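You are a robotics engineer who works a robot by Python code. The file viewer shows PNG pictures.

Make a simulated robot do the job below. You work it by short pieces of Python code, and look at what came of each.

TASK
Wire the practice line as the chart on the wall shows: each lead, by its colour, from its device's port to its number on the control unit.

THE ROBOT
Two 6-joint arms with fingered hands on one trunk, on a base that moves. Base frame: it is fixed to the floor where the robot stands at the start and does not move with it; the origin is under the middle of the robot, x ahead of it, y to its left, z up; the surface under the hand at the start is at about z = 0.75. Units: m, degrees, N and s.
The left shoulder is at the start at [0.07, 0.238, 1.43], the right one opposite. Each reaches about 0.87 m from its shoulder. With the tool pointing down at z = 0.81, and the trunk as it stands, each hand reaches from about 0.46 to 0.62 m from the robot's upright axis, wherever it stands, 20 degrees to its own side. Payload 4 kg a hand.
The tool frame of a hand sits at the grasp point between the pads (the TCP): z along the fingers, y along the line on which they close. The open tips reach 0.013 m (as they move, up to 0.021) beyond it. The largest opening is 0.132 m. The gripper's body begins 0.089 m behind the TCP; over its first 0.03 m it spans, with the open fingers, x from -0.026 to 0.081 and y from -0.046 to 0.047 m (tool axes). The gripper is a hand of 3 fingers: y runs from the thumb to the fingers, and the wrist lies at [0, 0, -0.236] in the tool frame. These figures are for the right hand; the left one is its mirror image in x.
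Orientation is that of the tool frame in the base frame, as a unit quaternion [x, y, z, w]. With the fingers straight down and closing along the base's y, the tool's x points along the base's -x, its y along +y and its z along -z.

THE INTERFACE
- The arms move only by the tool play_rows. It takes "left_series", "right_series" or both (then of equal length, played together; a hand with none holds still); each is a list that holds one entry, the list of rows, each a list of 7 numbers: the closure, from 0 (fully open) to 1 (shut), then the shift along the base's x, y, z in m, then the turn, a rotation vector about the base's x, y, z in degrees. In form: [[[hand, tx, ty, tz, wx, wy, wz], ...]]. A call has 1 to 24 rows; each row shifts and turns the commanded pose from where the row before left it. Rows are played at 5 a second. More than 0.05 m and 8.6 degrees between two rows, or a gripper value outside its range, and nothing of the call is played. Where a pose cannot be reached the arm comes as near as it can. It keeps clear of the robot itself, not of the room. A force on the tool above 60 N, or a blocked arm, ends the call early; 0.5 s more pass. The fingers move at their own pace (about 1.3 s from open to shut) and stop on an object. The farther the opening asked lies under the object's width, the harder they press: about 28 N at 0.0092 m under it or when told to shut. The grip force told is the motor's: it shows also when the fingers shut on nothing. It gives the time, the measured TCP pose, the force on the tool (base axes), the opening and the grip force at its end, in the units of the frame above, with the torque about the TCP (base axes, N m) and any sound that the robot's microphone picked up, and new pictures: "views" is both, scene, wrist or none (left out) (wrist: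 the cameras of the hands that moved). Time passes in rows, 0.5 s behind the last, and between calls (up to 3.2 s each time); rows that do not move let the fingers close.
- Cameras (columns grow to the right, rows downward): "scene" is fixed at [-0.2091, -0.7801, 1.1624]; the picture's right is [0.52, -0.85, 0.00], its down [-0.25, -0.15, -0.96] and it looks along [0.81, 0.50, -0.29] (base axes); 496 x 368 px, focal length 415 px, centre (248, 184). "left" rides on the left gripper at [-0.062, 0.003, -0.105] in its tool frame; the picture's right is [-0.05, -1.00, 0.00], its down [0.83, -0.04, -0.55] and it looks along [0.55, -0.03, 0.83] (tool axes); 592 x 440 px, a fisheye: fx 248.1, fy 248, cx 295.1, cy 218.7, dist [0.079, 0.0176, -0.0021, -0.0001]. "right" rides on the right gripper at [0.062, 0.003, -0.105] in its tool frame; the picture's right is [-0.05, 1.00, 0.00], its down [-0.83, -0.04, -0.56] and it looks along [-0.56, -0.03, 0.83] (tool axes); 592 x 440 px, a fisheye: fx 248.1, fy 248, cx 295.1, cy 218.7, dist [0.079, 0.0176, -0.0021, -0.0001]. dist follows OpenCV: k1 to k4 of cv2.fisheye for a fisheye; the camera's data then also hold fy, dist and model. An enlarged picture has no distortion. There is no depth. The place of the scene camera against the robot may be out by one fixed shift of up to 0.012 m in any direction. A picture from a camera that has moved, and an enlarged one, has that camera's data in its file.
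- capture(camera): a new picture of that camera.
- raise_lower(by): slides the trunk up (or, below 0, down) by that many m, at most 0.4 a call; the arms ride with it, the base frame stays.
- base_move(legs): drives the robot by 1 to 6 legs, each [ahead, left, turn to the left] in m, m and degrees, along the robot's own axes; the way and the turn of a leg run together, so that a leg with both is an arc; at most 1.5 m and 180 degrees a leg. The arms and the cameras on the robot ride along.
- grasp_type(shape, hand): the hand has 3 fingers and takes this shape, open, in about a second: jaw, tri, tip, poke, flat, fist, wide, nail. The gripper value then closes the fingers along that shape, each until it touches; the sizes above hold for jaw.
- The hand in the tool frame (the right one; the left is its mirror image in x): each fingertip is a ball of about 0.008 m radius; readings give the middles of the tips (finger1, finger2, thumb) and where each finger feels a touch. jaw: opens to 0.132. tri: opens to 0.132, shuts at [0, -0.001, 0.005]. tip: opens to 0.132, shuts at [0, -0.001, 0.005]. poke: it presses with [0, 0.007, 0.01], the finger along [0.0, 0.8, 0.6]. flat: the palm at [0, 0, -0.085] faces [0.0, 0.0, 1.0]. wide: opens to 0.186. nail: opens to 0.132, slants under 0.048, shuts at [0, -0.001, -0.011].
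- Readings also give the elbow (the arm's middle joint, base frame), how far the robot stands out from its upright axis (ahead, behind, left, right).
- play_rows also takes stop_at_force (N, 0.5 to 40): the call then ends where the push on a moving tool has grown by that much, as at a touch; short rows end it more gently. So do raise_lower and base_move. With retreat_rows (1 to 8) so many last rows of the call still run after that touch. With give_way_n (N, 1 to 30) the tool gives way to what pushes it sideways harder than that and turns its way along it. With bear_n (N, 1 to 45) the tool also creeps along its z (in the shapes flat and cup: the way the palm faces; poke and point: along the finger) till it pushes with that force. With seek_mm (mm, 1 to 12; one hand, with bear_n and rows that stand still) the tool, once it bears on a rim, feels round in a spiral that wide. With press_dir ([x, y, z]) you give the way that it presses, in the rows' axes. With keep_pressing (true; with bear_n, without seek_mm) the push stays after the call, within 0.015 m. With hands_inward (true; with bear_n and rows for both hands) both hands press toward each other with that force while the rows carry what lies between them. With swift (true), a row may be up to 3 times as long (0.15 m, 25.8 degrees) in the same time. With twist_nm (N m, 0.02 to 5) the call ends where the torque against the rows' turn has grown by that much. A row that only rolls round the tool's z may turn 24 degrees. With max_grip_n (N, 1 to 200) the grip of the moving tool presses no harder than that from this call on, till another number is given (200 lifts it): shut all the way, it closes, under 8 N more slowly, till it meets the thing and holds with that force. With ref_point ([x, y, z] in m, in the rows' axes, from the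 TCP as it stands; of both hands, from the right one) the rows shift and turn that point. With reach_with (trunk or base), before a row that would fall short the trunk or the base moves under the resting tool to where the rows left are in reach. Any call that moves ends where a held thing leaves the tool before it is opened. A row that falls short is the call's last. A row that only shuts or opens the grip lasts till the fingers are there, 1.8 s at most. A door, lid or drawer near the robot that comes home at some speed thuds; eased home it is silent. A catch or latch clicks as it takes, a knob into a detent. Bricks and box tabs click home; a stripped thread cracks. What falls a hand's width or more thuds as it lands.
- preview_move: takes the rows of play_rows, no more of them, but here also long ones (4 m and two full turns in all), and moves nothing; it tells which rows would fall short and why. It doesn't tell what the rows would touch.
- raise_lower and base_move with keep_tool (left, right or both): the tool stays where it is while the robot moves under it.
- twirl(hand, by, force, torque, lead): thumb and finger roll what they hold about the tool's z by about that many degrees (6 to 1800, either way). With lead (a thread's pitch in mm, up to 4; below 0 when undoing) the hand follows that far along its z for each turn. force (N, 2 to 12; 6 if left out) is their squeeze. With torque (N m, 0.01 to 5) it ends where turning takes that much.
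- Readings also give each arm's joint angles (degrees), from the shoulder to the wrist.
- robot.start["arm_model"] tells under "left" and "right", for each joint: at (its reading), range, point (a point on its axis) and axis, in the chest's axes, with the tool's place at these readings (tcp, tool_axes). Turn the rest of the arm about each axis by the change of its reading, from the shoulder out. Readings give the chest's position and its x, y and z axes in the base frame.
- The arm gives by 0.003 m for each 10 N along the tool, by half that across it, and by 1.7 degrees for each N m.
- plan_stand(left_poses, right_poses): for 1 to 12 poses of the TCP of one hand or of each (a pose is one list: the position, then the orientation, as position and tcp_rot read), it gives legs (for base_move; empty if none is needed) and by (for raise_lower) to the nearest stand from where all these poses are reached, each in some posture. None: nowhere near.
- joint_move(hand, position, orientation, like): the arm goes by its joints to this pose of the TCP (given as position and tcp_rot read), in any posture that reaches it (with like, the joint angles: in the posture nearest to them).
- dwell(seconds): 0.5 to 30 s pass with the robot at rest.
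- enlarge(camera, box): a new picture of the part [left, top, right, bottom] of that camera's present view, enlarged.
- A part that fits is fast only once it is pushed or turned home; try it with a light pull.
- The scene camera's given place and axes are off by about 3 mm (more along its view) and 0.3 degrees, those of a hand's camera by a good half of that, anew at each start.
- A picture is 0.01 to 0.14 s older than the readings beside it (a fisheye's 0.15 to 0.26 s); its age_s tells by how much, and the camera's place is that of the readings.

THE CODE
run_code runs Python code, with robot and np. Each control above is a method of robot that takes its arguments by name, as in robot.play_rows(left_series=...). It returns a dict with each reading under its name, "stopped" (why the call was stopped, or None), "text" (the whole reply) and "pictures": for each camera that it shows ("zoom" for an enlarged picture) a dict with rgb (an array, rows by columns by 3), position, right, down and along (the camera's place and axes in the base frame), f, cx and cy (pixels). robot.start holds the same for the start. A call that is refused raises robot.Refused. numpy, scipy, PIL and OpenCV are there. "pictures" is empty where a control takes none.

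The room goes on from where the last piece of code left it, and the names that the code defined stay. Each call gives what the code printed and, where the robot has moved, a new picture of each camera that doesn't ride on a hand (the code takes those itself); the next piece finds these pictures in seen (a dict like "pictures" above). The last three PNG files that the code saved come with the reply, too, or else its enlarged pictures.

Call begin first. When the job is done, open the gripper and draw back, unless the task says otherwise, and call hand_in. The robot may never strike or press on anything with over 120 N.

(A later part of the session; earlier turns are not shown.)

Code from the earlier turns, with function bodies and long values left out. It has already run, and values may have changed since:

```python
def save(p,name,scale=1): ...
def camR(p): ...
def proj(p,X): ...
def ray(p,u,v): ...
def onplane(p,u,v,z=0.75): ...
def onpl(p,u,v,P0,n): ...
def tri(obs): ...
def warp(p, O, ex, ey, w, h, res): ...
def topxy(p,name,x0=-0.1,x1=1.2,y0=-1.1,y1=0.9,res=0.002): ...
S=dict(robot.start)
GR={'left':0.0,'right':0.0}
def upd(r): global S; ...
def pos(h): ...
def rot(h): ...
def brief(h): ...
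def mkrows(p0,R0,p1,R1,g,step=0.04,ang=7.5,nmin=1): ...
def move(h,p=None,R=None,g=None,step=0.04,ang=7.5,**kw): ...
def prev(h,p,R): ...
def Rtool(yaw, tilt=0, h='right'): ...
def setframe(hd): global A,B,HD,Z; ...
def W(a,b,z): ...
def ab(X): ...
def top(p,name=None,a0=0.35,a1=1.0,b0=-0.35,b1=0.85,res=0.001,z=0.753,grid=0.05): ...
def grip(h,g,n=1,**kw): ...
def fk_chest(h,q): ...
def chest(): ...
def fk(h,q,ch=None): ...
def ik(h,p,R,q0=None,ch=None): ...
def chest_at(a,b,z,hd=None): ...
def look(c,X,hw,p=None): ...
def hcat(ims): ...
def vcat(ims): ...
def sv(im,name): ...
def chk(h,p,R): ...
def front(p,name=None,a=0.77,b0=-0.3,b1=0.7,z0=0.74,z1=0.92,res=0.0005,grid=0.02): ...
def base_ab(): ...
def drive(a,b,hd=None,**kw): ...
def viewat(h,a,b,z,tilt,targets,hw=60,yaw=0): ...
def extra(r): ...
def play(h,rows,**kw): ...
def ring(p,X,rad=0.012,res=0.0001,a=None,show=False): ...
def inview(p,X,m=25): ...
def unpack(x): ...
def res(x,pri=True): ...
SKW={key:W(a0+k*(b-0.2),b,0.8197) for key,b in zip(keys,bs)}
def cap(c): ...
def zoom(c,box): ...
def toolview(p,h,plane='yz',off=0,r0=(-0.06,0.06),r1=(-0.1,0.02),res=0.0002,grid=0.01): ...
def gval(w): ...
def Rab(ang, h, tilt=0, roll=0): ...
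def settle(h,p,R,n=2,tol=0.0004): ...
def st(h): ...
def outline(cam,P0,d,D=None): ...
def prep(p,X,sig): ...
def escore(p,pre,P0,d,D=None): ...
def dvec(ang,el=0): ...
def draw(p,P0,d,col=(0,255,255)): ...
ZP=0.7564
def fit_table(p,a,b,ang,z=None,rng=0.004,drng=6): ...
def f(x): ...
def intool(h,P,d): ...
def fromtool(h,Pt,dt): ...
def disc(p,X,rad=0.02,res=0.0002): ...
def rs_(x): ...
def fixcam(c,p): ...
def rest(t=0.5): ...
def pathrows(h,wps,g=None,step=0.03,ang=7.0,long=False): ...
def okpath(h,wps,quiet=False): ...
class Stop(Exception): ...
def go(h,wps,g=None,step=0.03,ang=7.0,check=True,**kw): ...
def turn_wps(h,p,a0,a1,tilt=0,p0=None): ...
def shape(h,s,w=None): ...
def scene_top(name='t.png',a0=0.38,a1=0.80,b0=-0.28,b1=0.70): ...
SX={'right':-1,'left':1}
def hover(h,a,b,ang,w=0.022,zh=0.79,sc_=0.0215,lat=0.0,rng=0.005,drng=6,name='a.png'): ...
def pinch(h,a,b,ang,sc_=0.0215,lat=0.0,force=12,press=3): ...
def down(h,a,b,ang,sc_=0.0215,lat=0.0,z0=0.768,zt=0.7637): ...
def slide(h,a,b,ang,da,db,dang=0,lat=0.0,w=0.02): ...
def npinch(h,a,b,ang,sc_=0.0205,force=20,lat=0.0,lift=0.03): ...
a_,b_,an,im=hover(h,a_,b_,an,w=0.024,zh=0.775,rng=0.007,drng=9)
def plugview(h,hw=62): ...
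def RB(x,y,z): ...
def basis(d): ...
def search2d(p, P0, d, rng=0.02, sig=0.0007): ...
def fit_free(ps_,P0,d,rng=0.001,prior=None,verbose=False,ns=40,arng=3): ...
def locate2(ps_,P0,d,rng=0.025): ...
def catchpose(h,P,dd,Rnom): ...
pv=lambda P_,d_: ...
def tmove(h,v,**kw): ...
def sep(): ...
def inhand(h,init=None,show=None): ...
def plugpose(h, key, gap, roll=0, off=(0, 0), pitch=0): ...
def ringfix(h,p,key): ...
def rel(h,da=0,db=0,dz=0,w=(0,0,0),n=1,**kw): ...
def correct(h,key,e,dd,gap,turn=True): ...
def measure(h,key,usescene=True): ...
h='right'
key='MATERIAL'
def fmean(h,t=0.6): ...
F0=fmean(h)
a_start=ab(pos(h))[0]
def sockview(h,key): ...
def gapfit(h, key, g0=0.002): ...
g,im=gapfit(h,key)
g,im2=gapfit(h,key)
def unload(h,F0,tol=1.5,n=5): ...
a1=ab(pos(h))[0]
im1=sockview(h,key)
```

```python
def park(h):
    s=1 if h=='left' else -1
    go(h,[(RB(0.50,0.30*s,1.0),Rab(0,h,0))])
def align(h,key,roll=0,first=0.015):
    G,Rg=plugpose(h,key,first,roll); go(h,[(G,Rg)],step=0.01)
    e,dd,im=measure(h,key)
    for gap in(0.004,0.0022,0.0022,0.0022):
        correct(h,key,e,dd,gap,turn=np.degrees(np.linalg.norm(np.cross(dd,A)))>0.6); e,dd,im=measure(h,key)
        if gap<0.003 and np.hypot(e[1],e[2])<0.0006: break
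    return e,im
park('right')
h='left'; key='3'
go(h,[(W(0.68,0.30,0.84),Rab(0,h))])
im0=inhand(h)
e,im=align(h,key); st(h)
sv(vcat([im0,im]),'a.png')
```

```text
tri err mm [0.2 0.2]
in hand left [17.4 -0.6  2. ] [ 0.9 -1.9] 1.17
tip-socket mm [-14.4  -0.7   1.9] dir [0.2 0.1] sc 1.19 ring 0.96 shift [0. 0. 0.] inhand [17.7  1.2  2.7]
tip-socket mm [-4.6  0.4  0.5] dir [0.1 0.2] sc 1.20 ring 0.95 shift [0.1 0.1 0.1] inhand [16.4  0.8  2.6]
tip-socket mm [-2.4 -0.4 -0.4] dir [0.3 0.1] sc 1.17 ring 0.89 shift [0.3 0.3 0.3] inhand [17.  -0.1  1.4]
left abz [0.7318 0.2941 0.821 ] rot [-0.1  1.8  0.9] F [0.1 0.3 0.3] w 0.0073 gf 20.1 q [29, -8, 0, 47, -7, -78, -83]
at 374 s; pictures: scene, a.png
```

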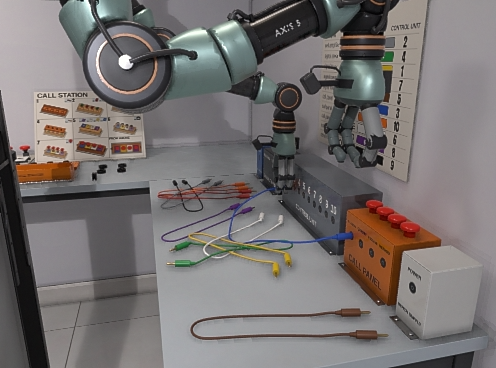

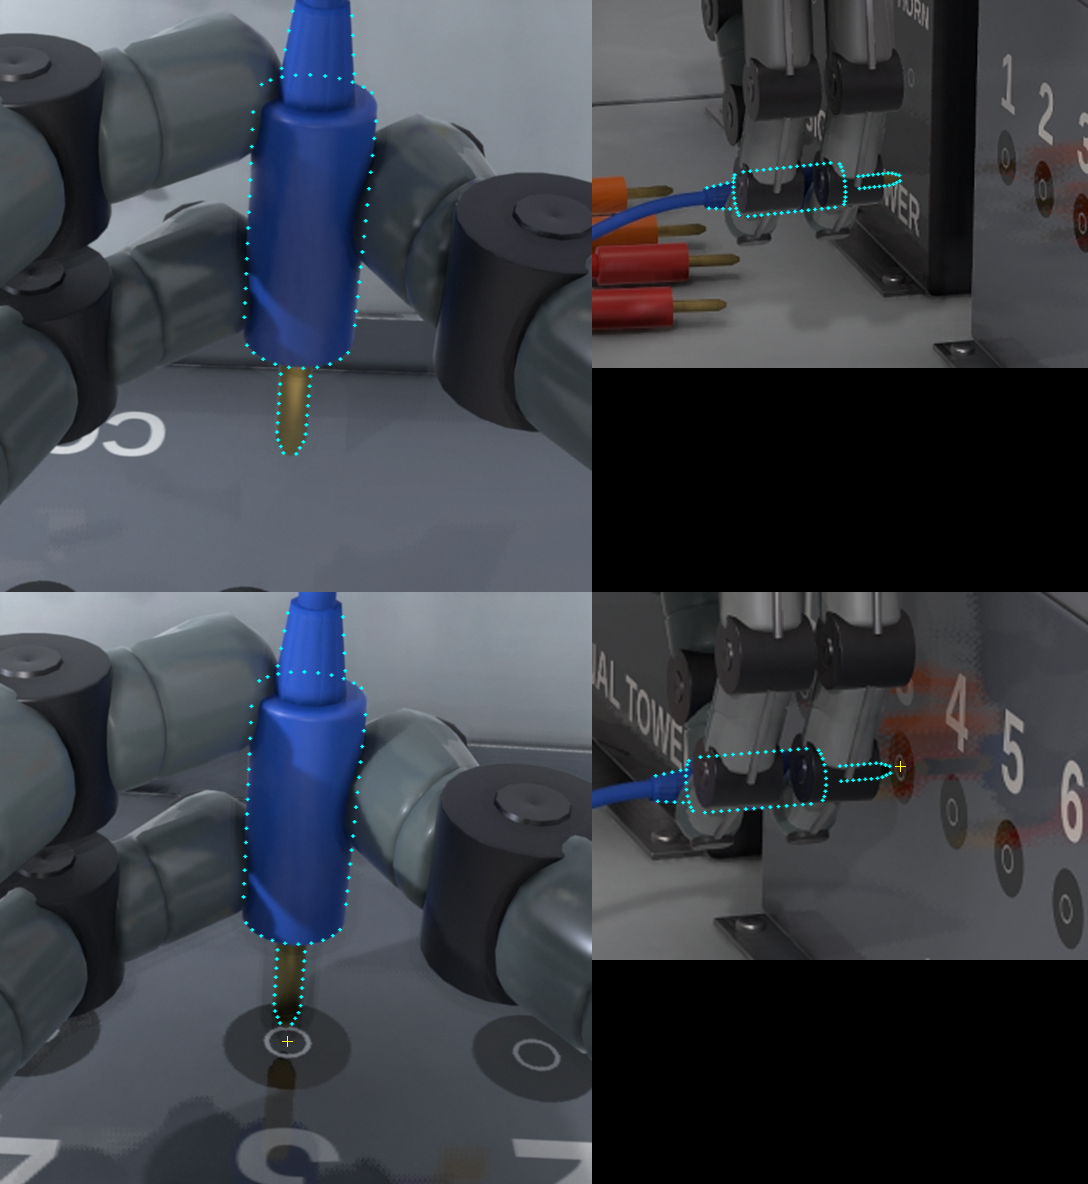

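```python
def push(h,key,F0,amax=0.7485,fmax=24,log=True):
    snapped=False
    for i in range(22):
        a=ab(pos(h))[0]; F=ab(S[h+'_ft_force'])-F0
        if a>amax: break
        lat=np.clip(np.where(np.abs(F[1:])>1.5,F[1:],0)*0.00012,-0.0006,0.0006) if i else np.zeros(2)
        r=rel(h,min(0.003 if -F[0]<6 else 0.002,max(0.001,amax-a+0.0003+(-F[0]>3)*0.001)),lat[0],lat[1],n=2,stop_at_force=12)
        snapped='snap' in r['text']; r2=rest(0.5); snapped|='snap' in r2['text']; F=ab(S[h+'_ft_force'])-F0
        if log: print(' a %.1f F'%(ab(pos(h))[0]*1000),F.round(0),end=';')
        if snapped or np.linalg.norm(F)>fmax: break
        if -F[0]>6 and ab(pos(h))[0]<a_start+0.005: print('RIM'); break
    print('\nsnapped',snapped); return snapped
F0=fmean(h,1); a_start=ab(pos(h))[0]
sn=push(h,key,F0,amax=0.7455)
sv(sockview(h,key),'a.png')
```

```text
a 736.9 F [0. 1. 0.]; a 738.9 F [1. 1. 1.]; a 740.7 F [-1. -1.  0.]; a 743.2 F [-2.  1.  1.]; a 745.9 F [-3.  1.  0.];
snapped False
at 381 s; pictures: scene, a.png
```

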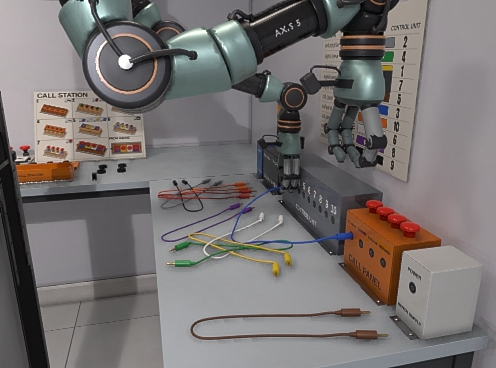

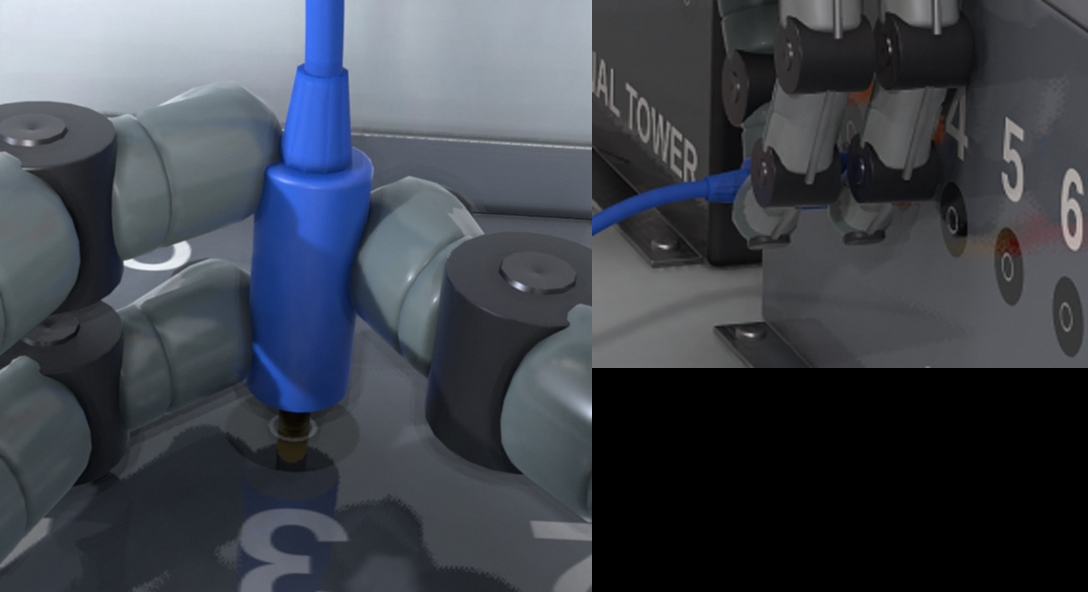

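```python
def regrip(h,back=0.0065,w=0.018,dz=0,force=22):
    grip(h,gval(w),2); rel(h,-back,0,dz,n=2); rest(0.5)
    grip(h,1.0,1,max_grip_n=6); grip(h,1.0,2,max_grip_n=force); rest(); st(h); print(S.get(h+'_touch'))
regrip(h,dz=0.001)
im0=sockview(h,key)
sn=push(h,key,F0,amax=0.7485)
sv(vcat([im0,sockview(h,key)]),'a.png')
```

```text
left abz [0.7398 0.2958 0.8242] rot [-0.2  1.9  0.9] F [-1.3 -0.8  1.3] w 0.0063 gf 21.5 q [31, -8, 0, 44, -7, -77, -83]
[[-0.009, 0.0062, 0.0053], [0.0115, 0.0067, 0.0047], [0.0, -0.0047, 0.0044]]
 a 741.0 F [-5. -0.  1.]; a 741.3 F [-7.  2.  2.]; a 741.1 F [-12.   0.   3.]; a 741.5 F [-16.   1.   6.]; a 741.6 F [-18.   1.   5.];  >> heard: snap
 a 747.6 F [-13.   0.   4.];
snapped True
at 394 s; pictures: scene, a.png
```

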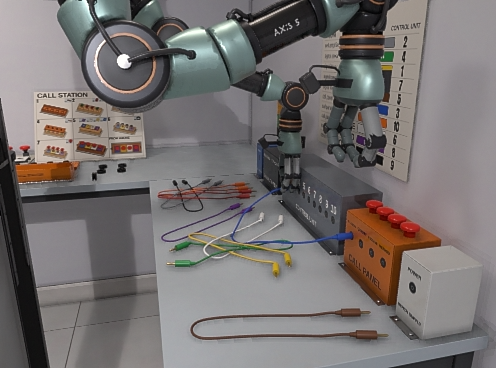

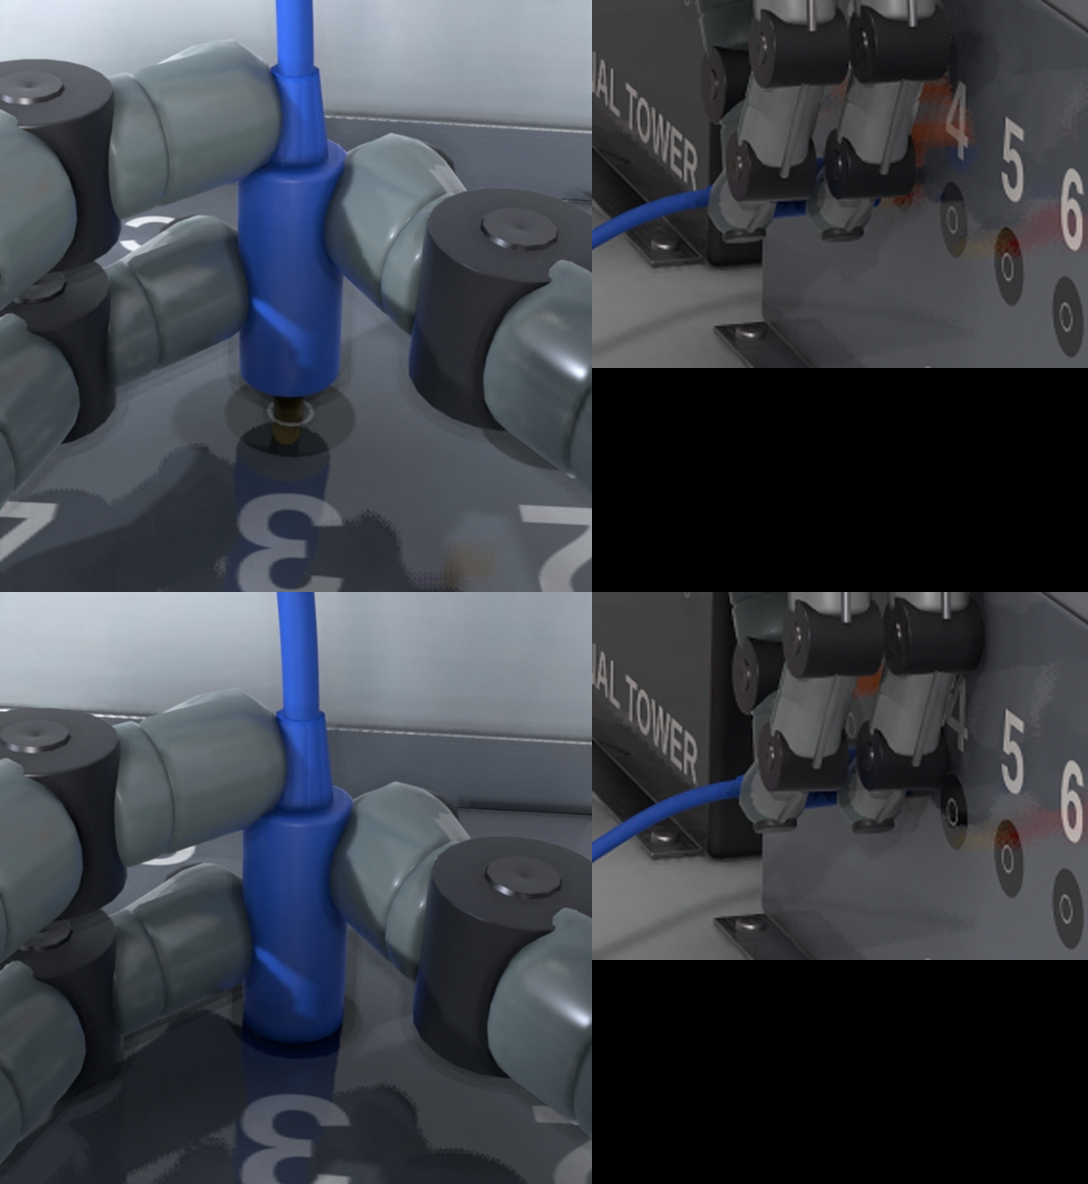

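```python
def finish(h,key,F0,w=0.019):
    F=unload(h,F0,tol=3,n=3); a1=ab(pos(h))[0]
    for i in range(6):
        rel(h,-0.0009); F=fmean(h)-F0
        if F[0]>3: break
    print('pull: moved %.1f mm, F'%((ab(pos(h))[0]-a1)*1000),F.round(1))
    rel(h,0.0008)
    grip(h,gval(w),2)
    up=-rot(h).apply([0,0,1.]); d=ab(up)*0.035
    rel(h,d[0]-0.003,d[1],d[2],n=6,stop_at_force=5); rel(h,-0.035,0,0.025,n=3); rest()
    return sockview(h,key)
def overview(name='t.png',res=0.001):
    ims=[]
    for h,(b0,b1) in(('left',(0.18,0.72)),('right',(-0.28,0.26))):
        p=cap(h); u,v=proj(p,W(0.58,(b0+b1)/2,0.75)); ims.append(top(p,None,0.37,0.80,b0,b1,res))
    sv(hcat(ims),name)
im=finish(h,key,F0); sv(im,'a.png')
for h_ in('left','right'): shape(h_,'jaw'); grip(h_,0,1)
go('left',[(W(0.66,0.42,0.97),Rab(0,'left'))]); go('right',[(W(0.66,-0.12,0.97),Rab(0,'right'))])
drive(0.08,0.20)
go('left',[(W(0.60,0.43,0.98),Rab(0,'left',-5))]); go('right',[(W(0.60,0.0,0.98),Rab(0,'right',-5))]); rest()
overview()
```

```text
unloaded [-4.2 -0.9  0.3] [0.7473 0.296  0.8235]
pull: moved -1.3 mm, F [ 4.1  0.7 -2.6]
base [  0.0822   0.2011 -43.9   ] None
at 417 s; pictures: scene, a.png, t.png
```

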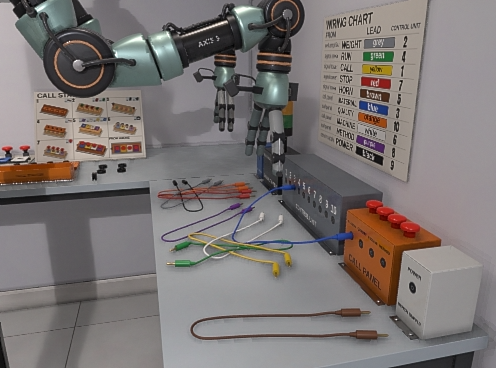

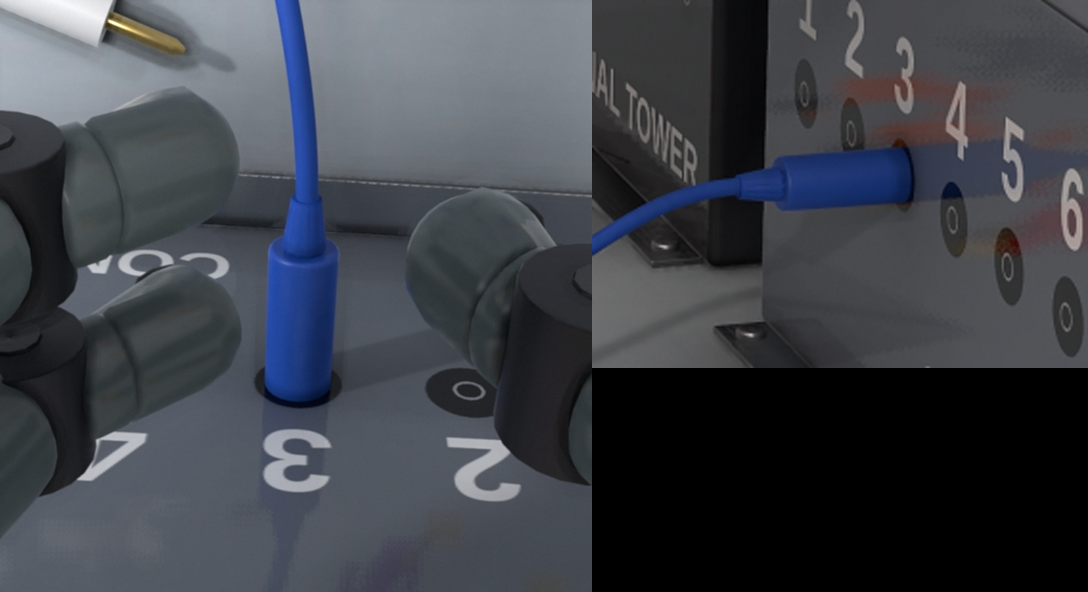

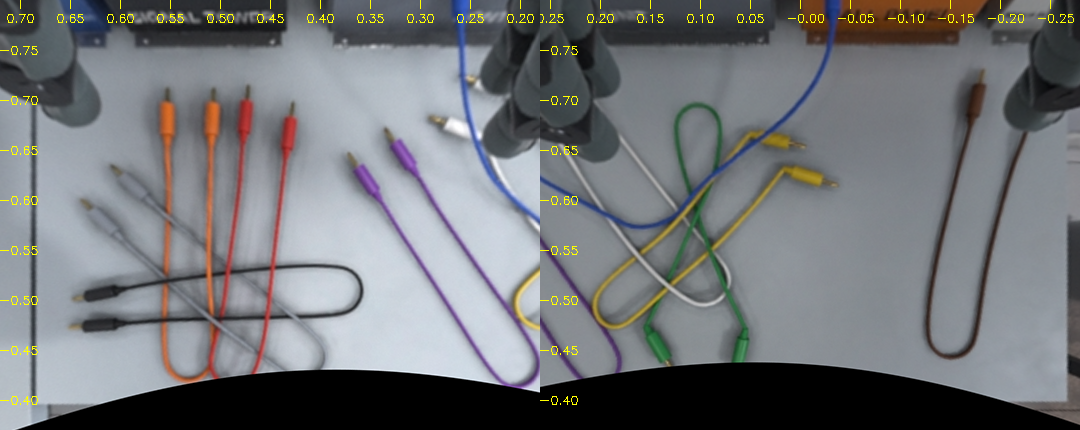

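```python
def closeup(h,a0,a1,b0,b1,res=0.0004,z=0.757):
    p=cap(h); pts=np.array([proj(p,W(a,b,z)) for a in(a0,a1) for b in(b0,b1)]); lo=pts.min(0); hi=pts.max(0); c=(lo+hi)/2; hw=max(hi-lo)/2*1.0
    zz=zoom(h,[max(0,c[0]-hw),max(0,c[1]-hw),min(592,c[0]+hw),min(440,c[1]+hw)])
    return top(zz,None,a0,a1,b0,b1,res,z=z,grid=0.02)
drive(0.04,0.33)
go('right',[(W(0.60,0.10,0.97),Rab(0,'right',-15))]); rest()
sv(closeup('right',0.40,0.75,-0.06,0.30),'a.png')
save(zoom('scene',[160,190,300,290]),'b.png',1.8)
```

```text
base [  0.042    0.3272 -44.7   ] None
at 420 s; pictures: scene, a.png, b.png
```

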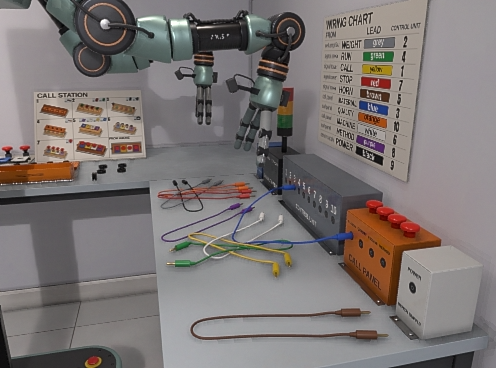

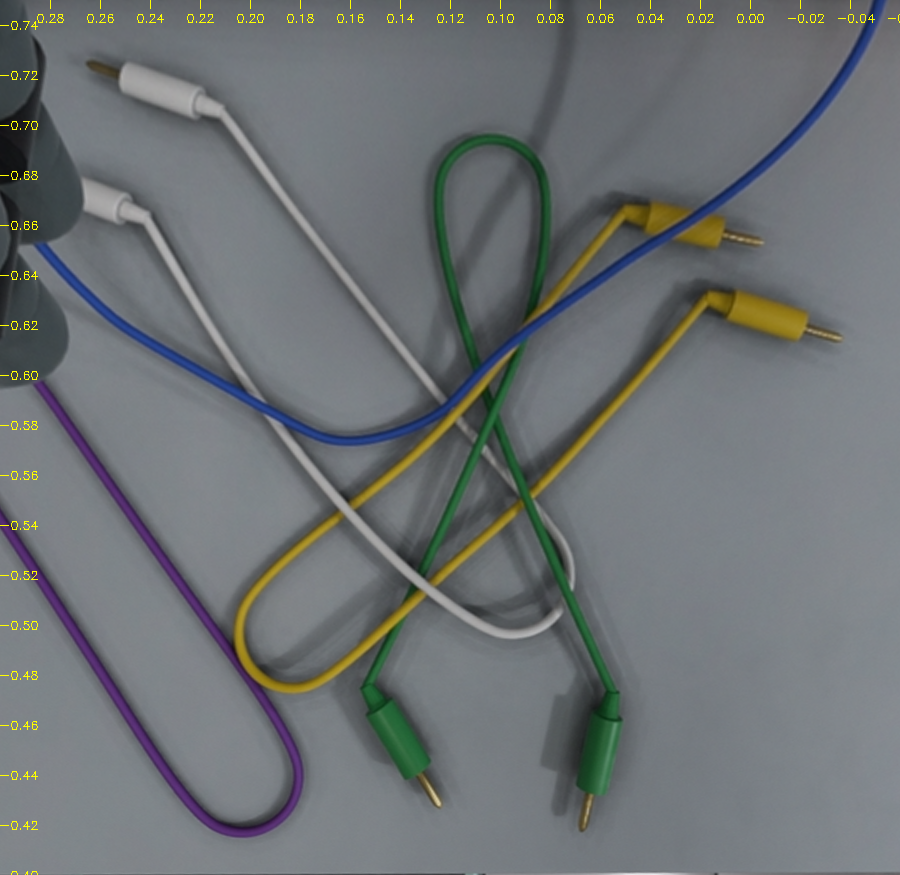

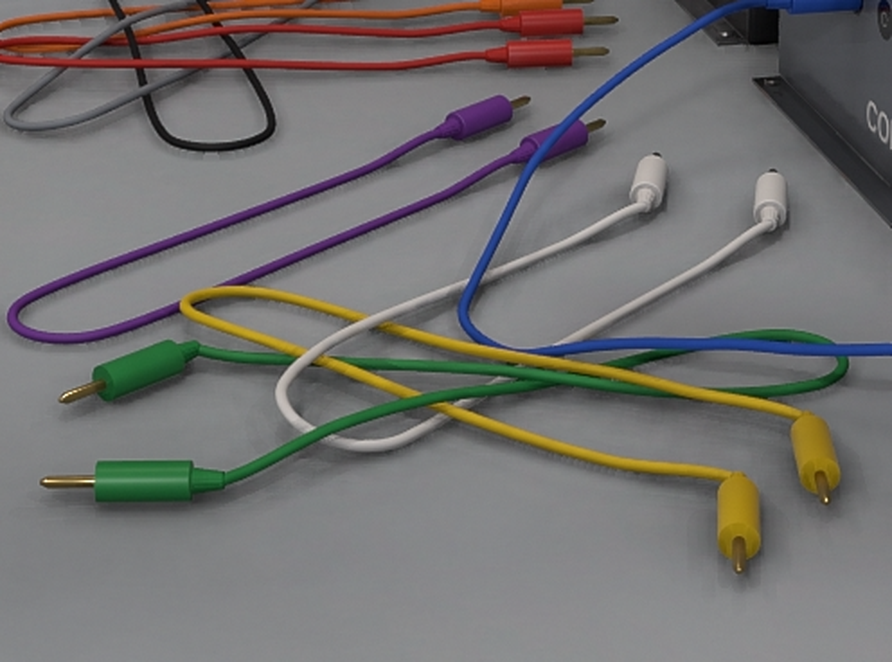

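```python
def tuck(h):
    s=1 if h=='left' else -1
    go(h,[(RB(0.47,0.27*s,1.0),Rab(0,h,0))])
def curyaw(h):
    d=ab(rot(h).apply([SX[h],0,0])); return np.degrees(np.arctan2(d[1],d[0]))
def approach(h,a,b,ang,a0=0,z=0.88):
    G=W(a,b,z)-0.02*dvec(ang); go(h,turn_wps(h,G,a0,ang))
tuck('right'); tuck('left')
drive(-0.07,-0.16)
h='left'; shape(h,'nail',0.026)
approach(h,0.433,0.064,174)
a_,b_,an,im=hover(h,0.433,0.064,174,w=0.026,zh=0.778,rng=0.006,drng=6)
sv(hcat([im,look('scene',W(a_,b_,ZP),30)['rgb']]),'a.png'); st(h)
```

```text
PREVIEW 2 right hand would fall short: row 2 (row 2: joint 5 at its end (1 is at the shoulder); short by 0.046 m and 6.0 degrees; the last pose is in reach with the trunk moved by 0.05 m; with reach_with the robot looks for a place from which the rows are in reach)
Traceback (most recent call last):
  File "code59", line 9, in <module>
    tuck('right'); tuck('left')
    ~~~~^^^^^^^^^
  File "code59", line 4, in tuck
    go(h,[(RB(0.47,0.27*s,1.0),Rab(0,h,0))])
    ~~^^^^^^^^^^^^^^^^^^^^^^^^^^^^^^^^^^^^^^
  File "code30", line 33, in go
    if check and not okpath(h,wps): raise Stop('path not reachable')
                                    ^^^^^^^^^^^^^^^^^^^^^^^^^^^^^^^^
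Stop: path not reachable
at 420 s; pictures: scene
```

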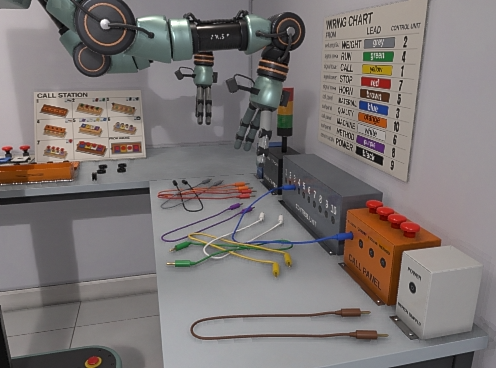

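```python
def tuck(h):
    s=1 if h=='left' else -1
    go(h,[(RB(0.50,0.27*s,0.96),Rab(0,h,10))])
tuck('right'); tuck('left')
drive(-0.07,-0.16)
h='left'; shape(h,'nail',0.026)
approach(h,0.433,0.064,174)
a_,b_,an,im=hover(h,0.433,0.064,174,w=0.026,zh=0.778,rng=0.006,drng=6)
sv(hcat([im,look('scene',W(a_,b_,ZP),30)['rgb']]),'a.png'); st(h)
```

```text
base [ -0.0652  -0.1468 -44.3   ] None
fit 0.4354 0.0643 167.3 1.72
left abz [0.4551 0.0624 0.7786] rot [ -0.2  -0.1 173.9] F [ 0.4  0.6 -0.6] w 0.0255 gf 0.0 q [26, -3, 0, 44, -3, -70, 86]
at 439 s; pictures: scene, a.png
```

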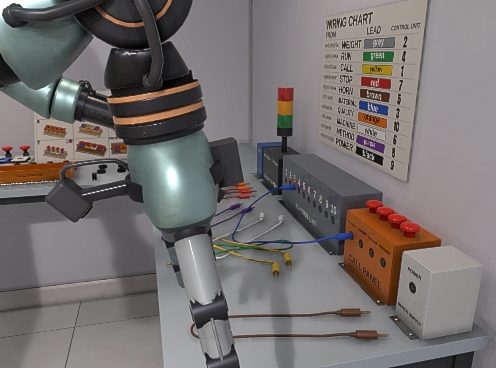

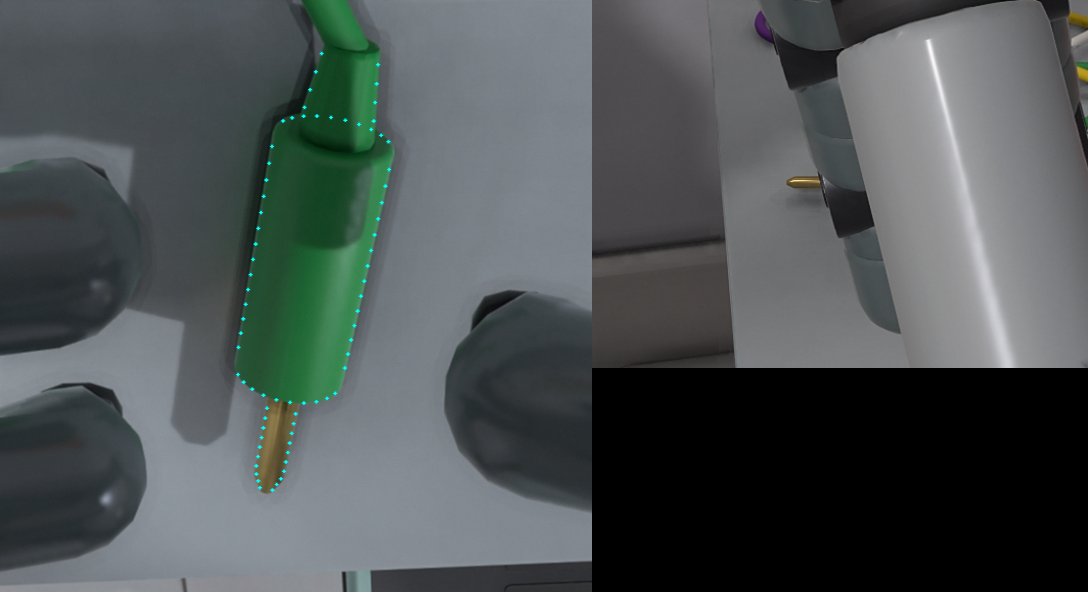

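```python
def stow(h):
    s=1 if h=='left' else -1
    go(h,[(RB(0.30,0.33*s,0.90),Rab(0,h,0))])
stow('right')
npinch(h,a_,b_,an,sc_=0.0215,force=15)
go(h,[(W(0.48,0.08,0.86),Rab(130,h,0)),(W(0.50,0.09,0.92),Rab(70,h,0)),(W(0.52,0.09,0.98),Rab(15,h,10))],step=0.015,ang=6,stop_at_force=4)
ims=[zoom('scene',[130,120,370,330])['rgb']]
for z_,t_ in [(1.10,35),(1.22,55)]:
    go(h,[(W(0.53,0.09,z_),Rab(0,h,t_))],step=0.012,ang=4,stop_at_force=4); st(h)
    ims.append(zoom('scene',[130,120,370,330])['rgb'])
sv(hcat(ims),'a.png')
```

```text
left abz [0.4566 0.0616 0.7467] rot [  0.2   0.3 167.1] F [ 0.2 -0.5  0.7] w 0.0257 gf 0.1 q [35, -2, 0, 21, -2, -56, 80]
xy err mm [0.2 1.6]
left abz [0.4578 0.0615 0.7468] rot [  0.2   0.3 167.1] F [-0.2  0.8  2.1] w 0.0082 gf 4.5 q [36, -2, 0, 19, -2, -55, 80]
left abz [0.4573 0.0625 0.7763] rot [  0.2   0.3 167.1] F [-0.4  0.1  0. ] w 0.0055 gf 14.9 q [27, -3, 0, 42, -2, -68, 79]
[[-0.0121, 0.0092, -0.0117], [0.012, 0.0097, -0.0115], [-0.0002, -0.0126, -0.0132]] [[-0.01, 0.0041, -0.0096], [0.0108, 0.0045, -0.0102], [0.0009, -0.0069, -0.0106]]
left abz [0.5298 0.0899 1.1007] rot [  0.3 -35.1  -0.3] F [0.  1.1 0.5] w 0.0058 gf 15.2 q [17, 0, 0, 110, 0, -91, -90]
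left abz [0.5301 0.0896 1.2172] rot [ -0.2 -54.8  -0. ] F [-1.  -0.3 -0.3] w 0.0058 gf 14.7 q [15, 0, 0, 126, 0, -86, -90]
at 472 s; pictures: scene, a.png
```

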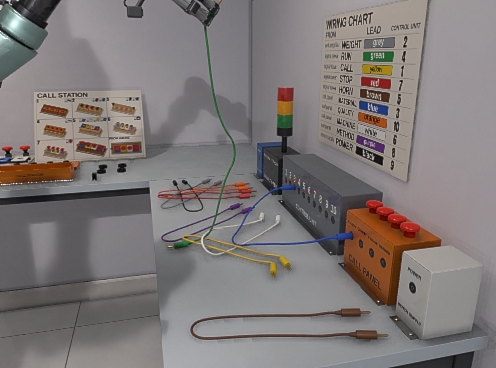

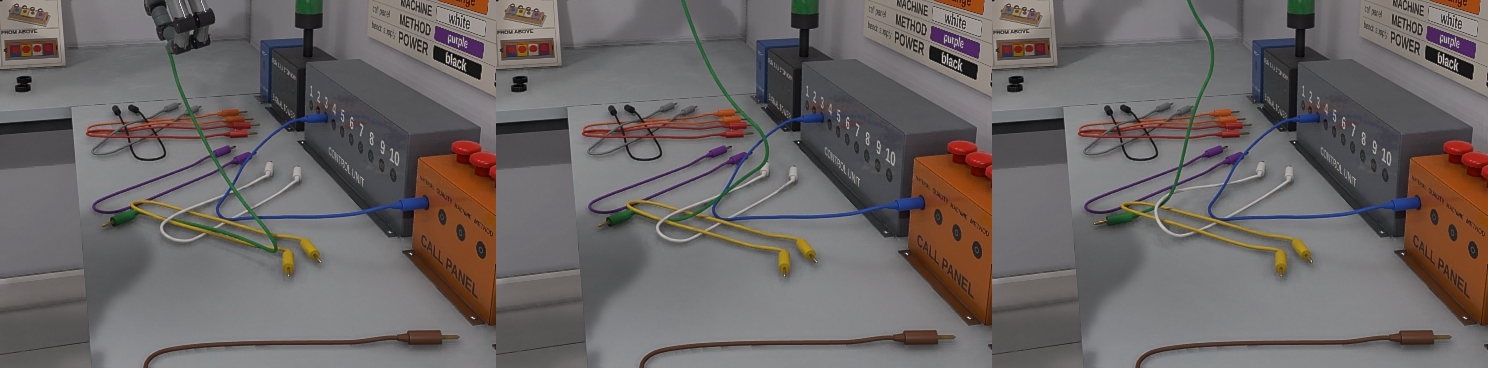

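```python
ims=[]
for z_,t_ in [(1.29,65),(1.36,72),(1.45,80)]:
    go(h,[(W(0.555,0.10,z_),Rab(0,h,t_))],step=0.008,ang=4,stop_at_force=4); rest(); st(h)
    ims.append(zoom('scene',[130,120,370,330])['rgb'])
sv(hcat(ims),'a.png')
```

```text
left abz [0.554  0.0997 1.2893] rot [  0.2 -65.    0.3] F [ 0.9 -1.2 -0.4] w 0.0055 gf 14.7 q [21, 4, 0, 127, 3, -82, -88]
left abz [0.5554 0.1    1.3631] rot [  0.1 -72.2  -0.3] F [ 0.3 -0.6 -0.1] w 0.0057 gf 15.0 q [27, 5, 0, 129, 4, -84, -87]
left abz [0.554  0.1017 1.4488] rot [ -0.3 -79.9   0.3] F [-0.1  0.  -0.5] w 0.0057 gf 15.3 q [37, 5, 0, 130, 4, -86, -86]
at 486 s; pictures: scene, a.png
```

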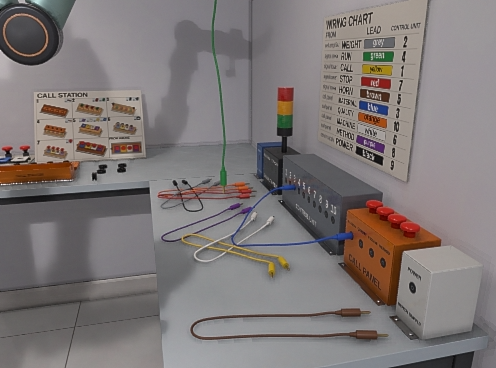

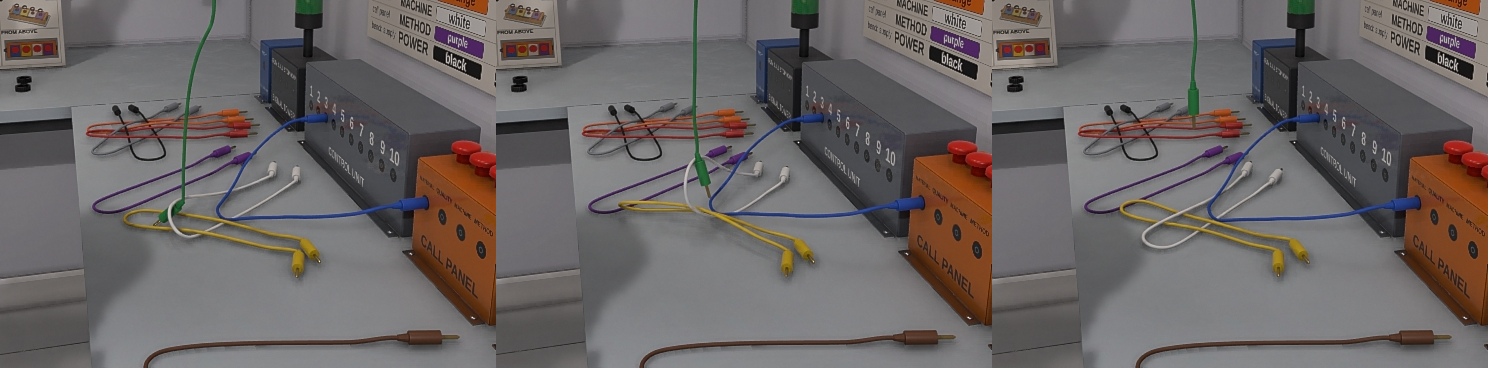

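```python
def putdown(h):
    r=upd(robot.play_rows(**{h+'_series':[[[GR[h],0,0,-0.002,0,0,0]]*16]},stop_at_force=2.0)); st(h)
    if not r['stopped']: raise Stop('no touch')
    grip(h,gval(0.024),2); rel(h,0,0,0.06,n=5)
tuck('right')
drive(0.08,0.43)
wps=[(W(0.70,0.92,1.42),Rab(10,h,75))]
go(h,wps); rest(2)
go(h,[(W(0.70,0.92,1.33),Rab(10,h,60)),(W(0.60,0.90,1.12),Rab(10,h,30)),(W(0.56,0.84,0.98),Rab(0,h,10)),(W(0.62,0.77,0.85),Rab(0,h,0)),(W(0.66,0.755,0.772),Rab(0,h,0))],step=0.02)
putdown(h)
go(h,[(W(0.60,0.78,0.97),Rab(0,h,-10))],g=0); rest()
sv(top(cap(h),None,0.30,0.95,0.55,1.15,0.001),'a.png')
```

```text
base [  0.0744   0.4152 -44.7   ] None
PREVIEW 4 left hand would fall short: row 4 (row 4: the arm can't take that pose from this posture; short by 0.013 m and 1.0 degrees; the last pose is in reach with the trunk moved by -0.05 m; with reach_with the robot looks for a place from which the rows are in reach)
Traceback (most recent call last):
  File "code63", line 9, in <module>
    go(h,wps); rest(2)
    ~~^^^^^^^
  File "code30", line 33, in go
    if check and not okpath(h,wps): raise Stop('path not reachable')
                                    ^^^^^^^^^^^^^^^^^^^^^^^^^^^^^^^^
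Stop: path not reachable
at 493 s; pictures: scene
```

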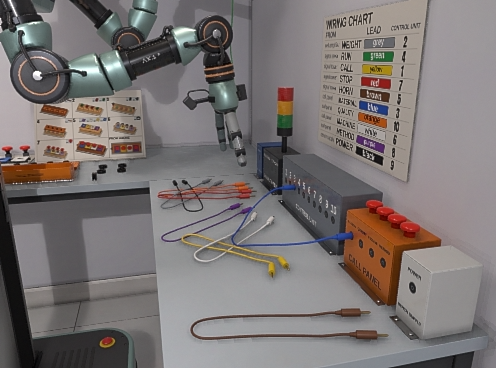

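```python
wps=[(W(0.70,0.90,1.40),Rab(35,h,70))]
wps2=[(W(0.70,0.90,1.32),Rab(35,h,55)),(W(0.62,0.89,1.12),Rab(30,h,25)),(W(0.56,0.84,0.98),Rab(15,h,5)),(W(0.61,0.77,0.85),Rab(0,h,0)),(W(0.63,0.75,0.772),Rab(0,h,0))]
if okpath(h,wps+wps2):
    go(h,wps); rest(2)
    go(h,wps2,step=0.02)
    putdown(h)
    go(h,[(W(0.60,0.78,0.97),Rab(0,h,-5))],g=0); rest()
    sv(top(cap(h),None,0.30,0.95,0.55,1.15,0.001),'a.png')
```

```text
PREVIEW 15 left hand would fall short: row 15 (row 15: the arm is stretched; short by 0.008 m and 0.0 degrees; the last pose is in reach with the trunk moved by -0.1 m; with reach_with the robot looks for a place from which the rows are in reach)
at 496 s; pictures: scene
```

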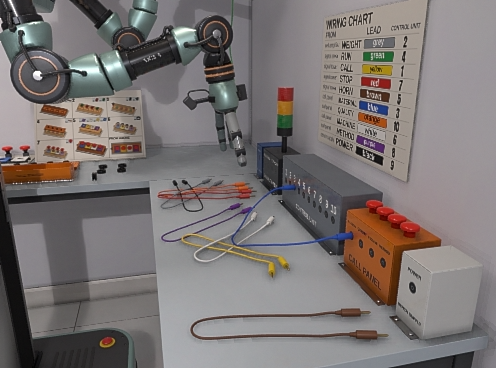

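```python
upd(robot.raise_lower(by=-0.04)); print(S['chest position'])
wps2[-1]=(W(0.61,0.75,0.772),Rab(0,h,0))
if okpath(h,wps+wps2+[(W(0.61,0.75,0.745),Rab(0,h,0))]):
    go(h,wps); rest(2)
    go(h,wps2,step=0.02)
    putdown(h)
    go(h,[(W(0.60,0.78,0.95),Rab(0,h,0))],g=0); rest()
    sv(top(cap(h),None,0.30,0.95,0.55,1.15,0.001),'a.png')
```

```text
[0.3456, 0.2412, 1.3902]
left abz [0.6139 0.7477 0.7486] rot [0.1 0.  0.2] F [0.2 0.1 1.3] w 0.0049 gf 15.0 q [31, 9, 0, 37, 9, -68, -98]
at 520 s; pictures: scene, a.png
```

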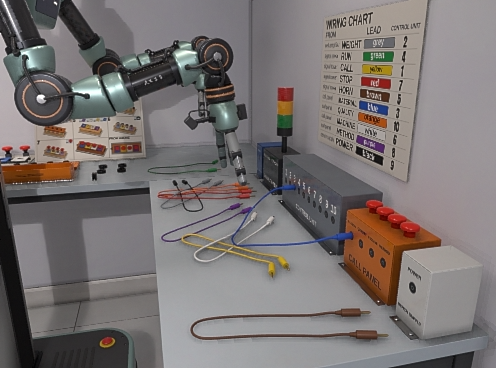

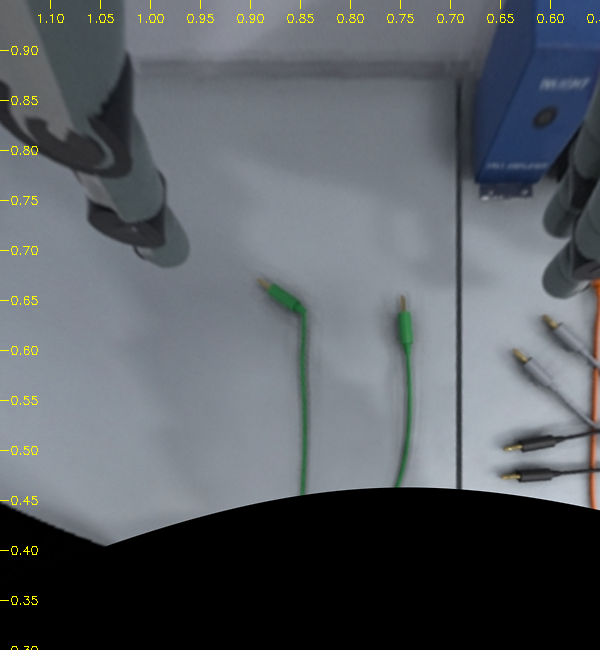

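```python
tuck('left')
drive(0.06,-0.16); stow('right')
go('left',[(W(0.60,0.10,0.95),Rab(0,'left',-10))]); rest()
sv(closeup('left',0.42,0.74,-0.06,0.30),'a.png')
```

```text
base [  0.0668  -0.165  -43.9   ] None
at 529 s; pictures: scene, a.png
```

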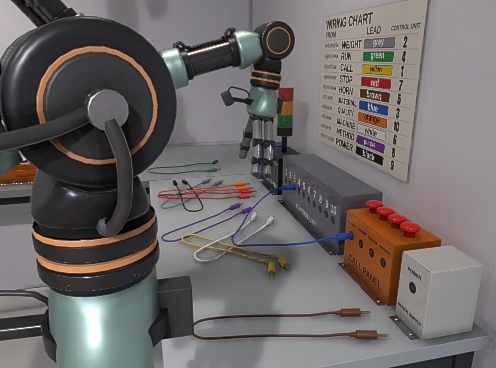

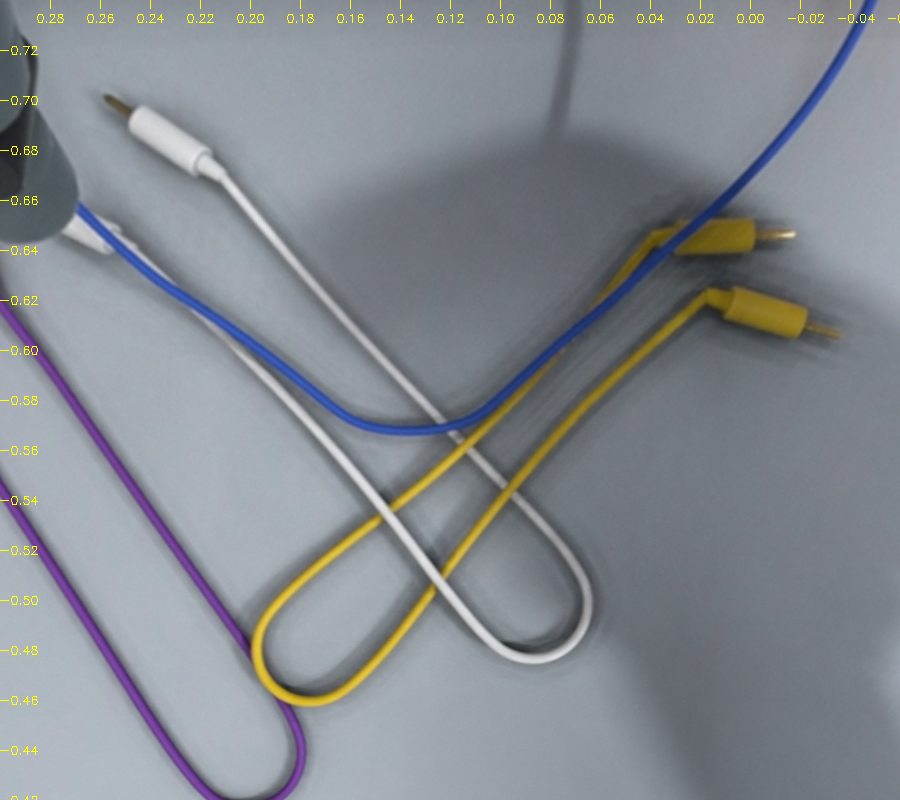

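```python
h='left'
drive(0.10,-0.22)
shape(h,'jaw',0.02)
go(h,turn_wps(h,W(0.58,0.03,0.90),0,180)); go(h,turn_wps(h,W(0.615,-0.003,0.86),180,254)); st(h)
_slide=slide
def slide(h,a,b,ang,da,db,dang=0,lat=0.0,w=0.02,sc_=0.016,zh=0.79):
    shape(h,'jaw',w)
    a,b,ang,im=hover(h,a,b,ang,w=w,name='s.png',sc_=sc_,zh=zh)
    down(h,a,b,ang,sc_=sc_,lat=lat,z0=0.769,zt=0.766)
    grip(h,1.0,1,max_grip_n=3)
    P=pos(h)+da*A+db*B+0.001*Z
    move(h,P,Rab(ang+dang,h),step=0.006,ang=3); st(h)
    grip(h,gval(0.021),2); move(h,pos(h)+0.05*Z,step=0.015)
    F=ab(P+sc_*dvec(ang+dang)); return F[0],F[1],ang+dang
a_,b_,an=slide(h,0.611,-0.0205,254,-0.065,-0.01,-10,lat=-0.001,w=0.019,sc_=0.015)
shape(h,'nail',0.025)
a_,b_,an,im=hover(h,a_,b_,an,w=0.025,zh=0.778,rng=0.007,drng=12)
```

```text
base [  0.1016  -0.2177 -44.3   ] None
left abz [ 0.6165 -0.0026  0.8608] rot [  -0.1   -0.1 -106. ] F [ 0.5 -0.5 -0.3] w 0.0195 gf 0.0 q [18, -3, 0, 78, -3, -96, 165]
fit 0.6117 -0.0198 253.1 2.06
left abz [ 0.6123 -0.0048  0.7656] rot [  -0.1   -0.1 -107.1] F [-0.7 -0.4 -0.8] w 0.0195 gf 0.1 q [21, -3, 0, 56, -2, -77, 164]
xy err mm [-2.4  0.2]
left abz [ 0.5483 -0.0148  0.7655] rot [   0.     0.  -116.3] F [-1.6 -0.3  0.3] w 0.0069 gf 3.4 q [7, -5, 0, 75, -5, -82, 155]
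fit 0.5454 -0.0268 238.7 2.06
at 562 s; pictures: scene, s.png, a.png
```

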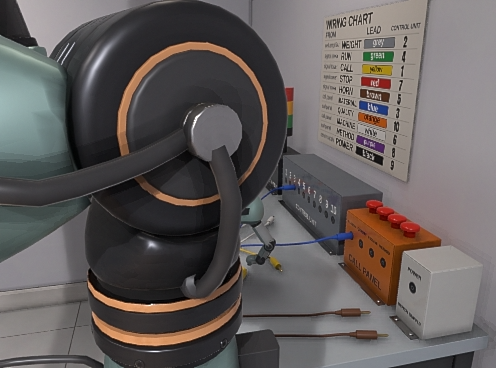

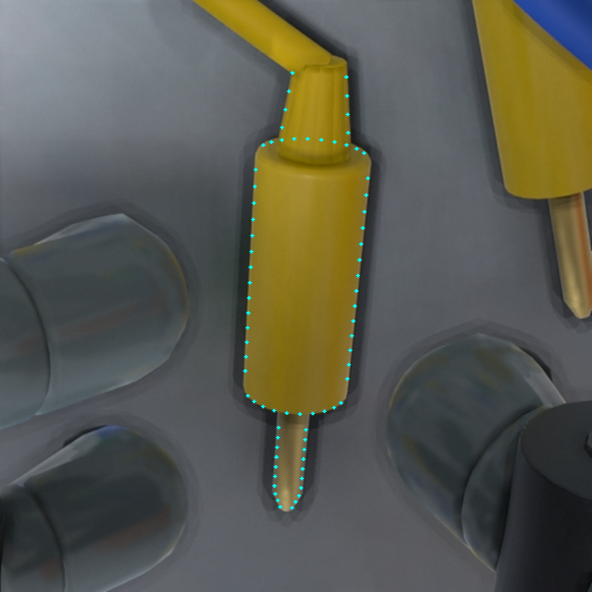

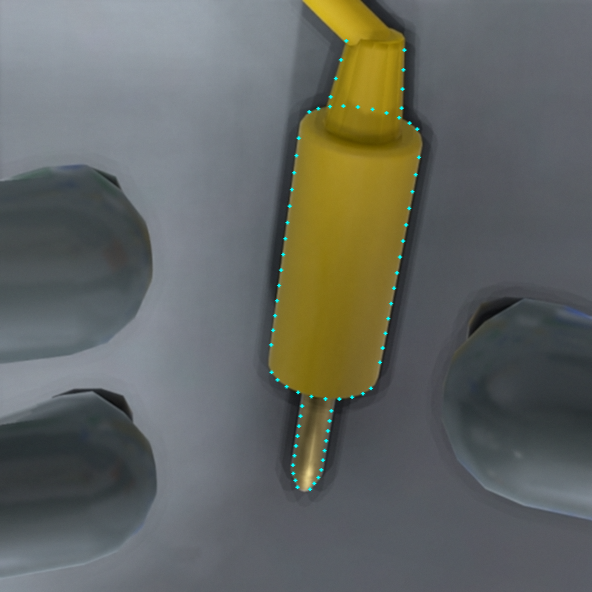

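```python
def stow(h):
    s=1 if h=='left' else -1
    go(h,[(RB(0.12,0.36*s,0.84),Rab(0,h,0))])
stow('right'); st('right')
npinch(h,a_,b_,an,sc_=0.0215,force=15)
drive(-0.02,-0.27,keep_tool='left')
go(h,[(W(0.53,-0.04,0.84),Rab(200,h,0)),(W(0.53,-0.05,0.88),Rab(140,h,0)),(W(0.53,-0.05,0.92),Rab(75,h,0)),(W(0.54,-0.04,0.98),Rab(15,h,15))],step=0.015,ang=6,stop_at_force=4)
ims=[zoom('scene',[130,120,370,330])['rgb']]
for z_,t_ in [(1.12,40),(1.24,60)]:
    go(h,[(W(0.55,-0.02,z_),Rab(0,h,t_))],step=0.012,ang=4,stop_at_force=4); st(h)
    ims.append(zoom('scene',[130,120,370,330])['rgb'])
sv(hcat(ims),'a.png')
```

```text
right abz [ 0.2221 -0.5764  0.841 ] rot [ 0.3 -0.   0. ] F [-0.4  1.7  0.2] w 0.1316 gf 0.2 q [-63, 51, 0, 127, 25, -57, -57]
left abz [ 0.5549 -0.0085  0.7471] rot [   0.1    0.2 -121.2] F [-0.4 -1.2  0.4] w 0.0252 gf 0.1 q [10, -4, 0, 68, -4, -78, 150]
xy err mm [-1.4 -0.3]
left abz [ 0.5555 -0.0072  0.7455] rot [   0.1    0.2 -121.3] F [-0.8 -0.6  2.9] w 0.0084 gf 5.2 q [10, -4, 0, 68, -4, -78, 150]
left abz [ 0.554  -0.0084  0.7747] rot [   0.1    0.2 -121.2] F [-0.  -0.7 -0.2] w 0.0063 gf 10.9 q [8, -4, 0, 76, -4, -84, 150]
[[-0.012, 0.0085, -0.0114], [0.0116, 0.01, -0.0102], [0.0, -0.0126, -0.0128]] [[-0.0083, 0.0032, -0.0118], [0.0114, 0.0035, -0.0108], [0.0014, -0.0073, -0.0118]]
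base [ -0.0198  -0.272  -44.    ] None
left abz [ 0.5498 -0.0241  1.1181] rot [ -0.3 -39.9   0.1] F [ 0.1 -0.2 -0.1] w 0.0062 gf 10.6 q [15, 3, 0, 122, 3, -97, -88]
left abz [ 0.5493 -0.0154  1.2428] rot [ -0.  -60.    0.1] F [-0.3  0.5 -0.1] w 0.0062 gf 9.9 q [18, 8, 0, 135, 6, -92, -84]
at 601 s; pictures: scene, a.png
```

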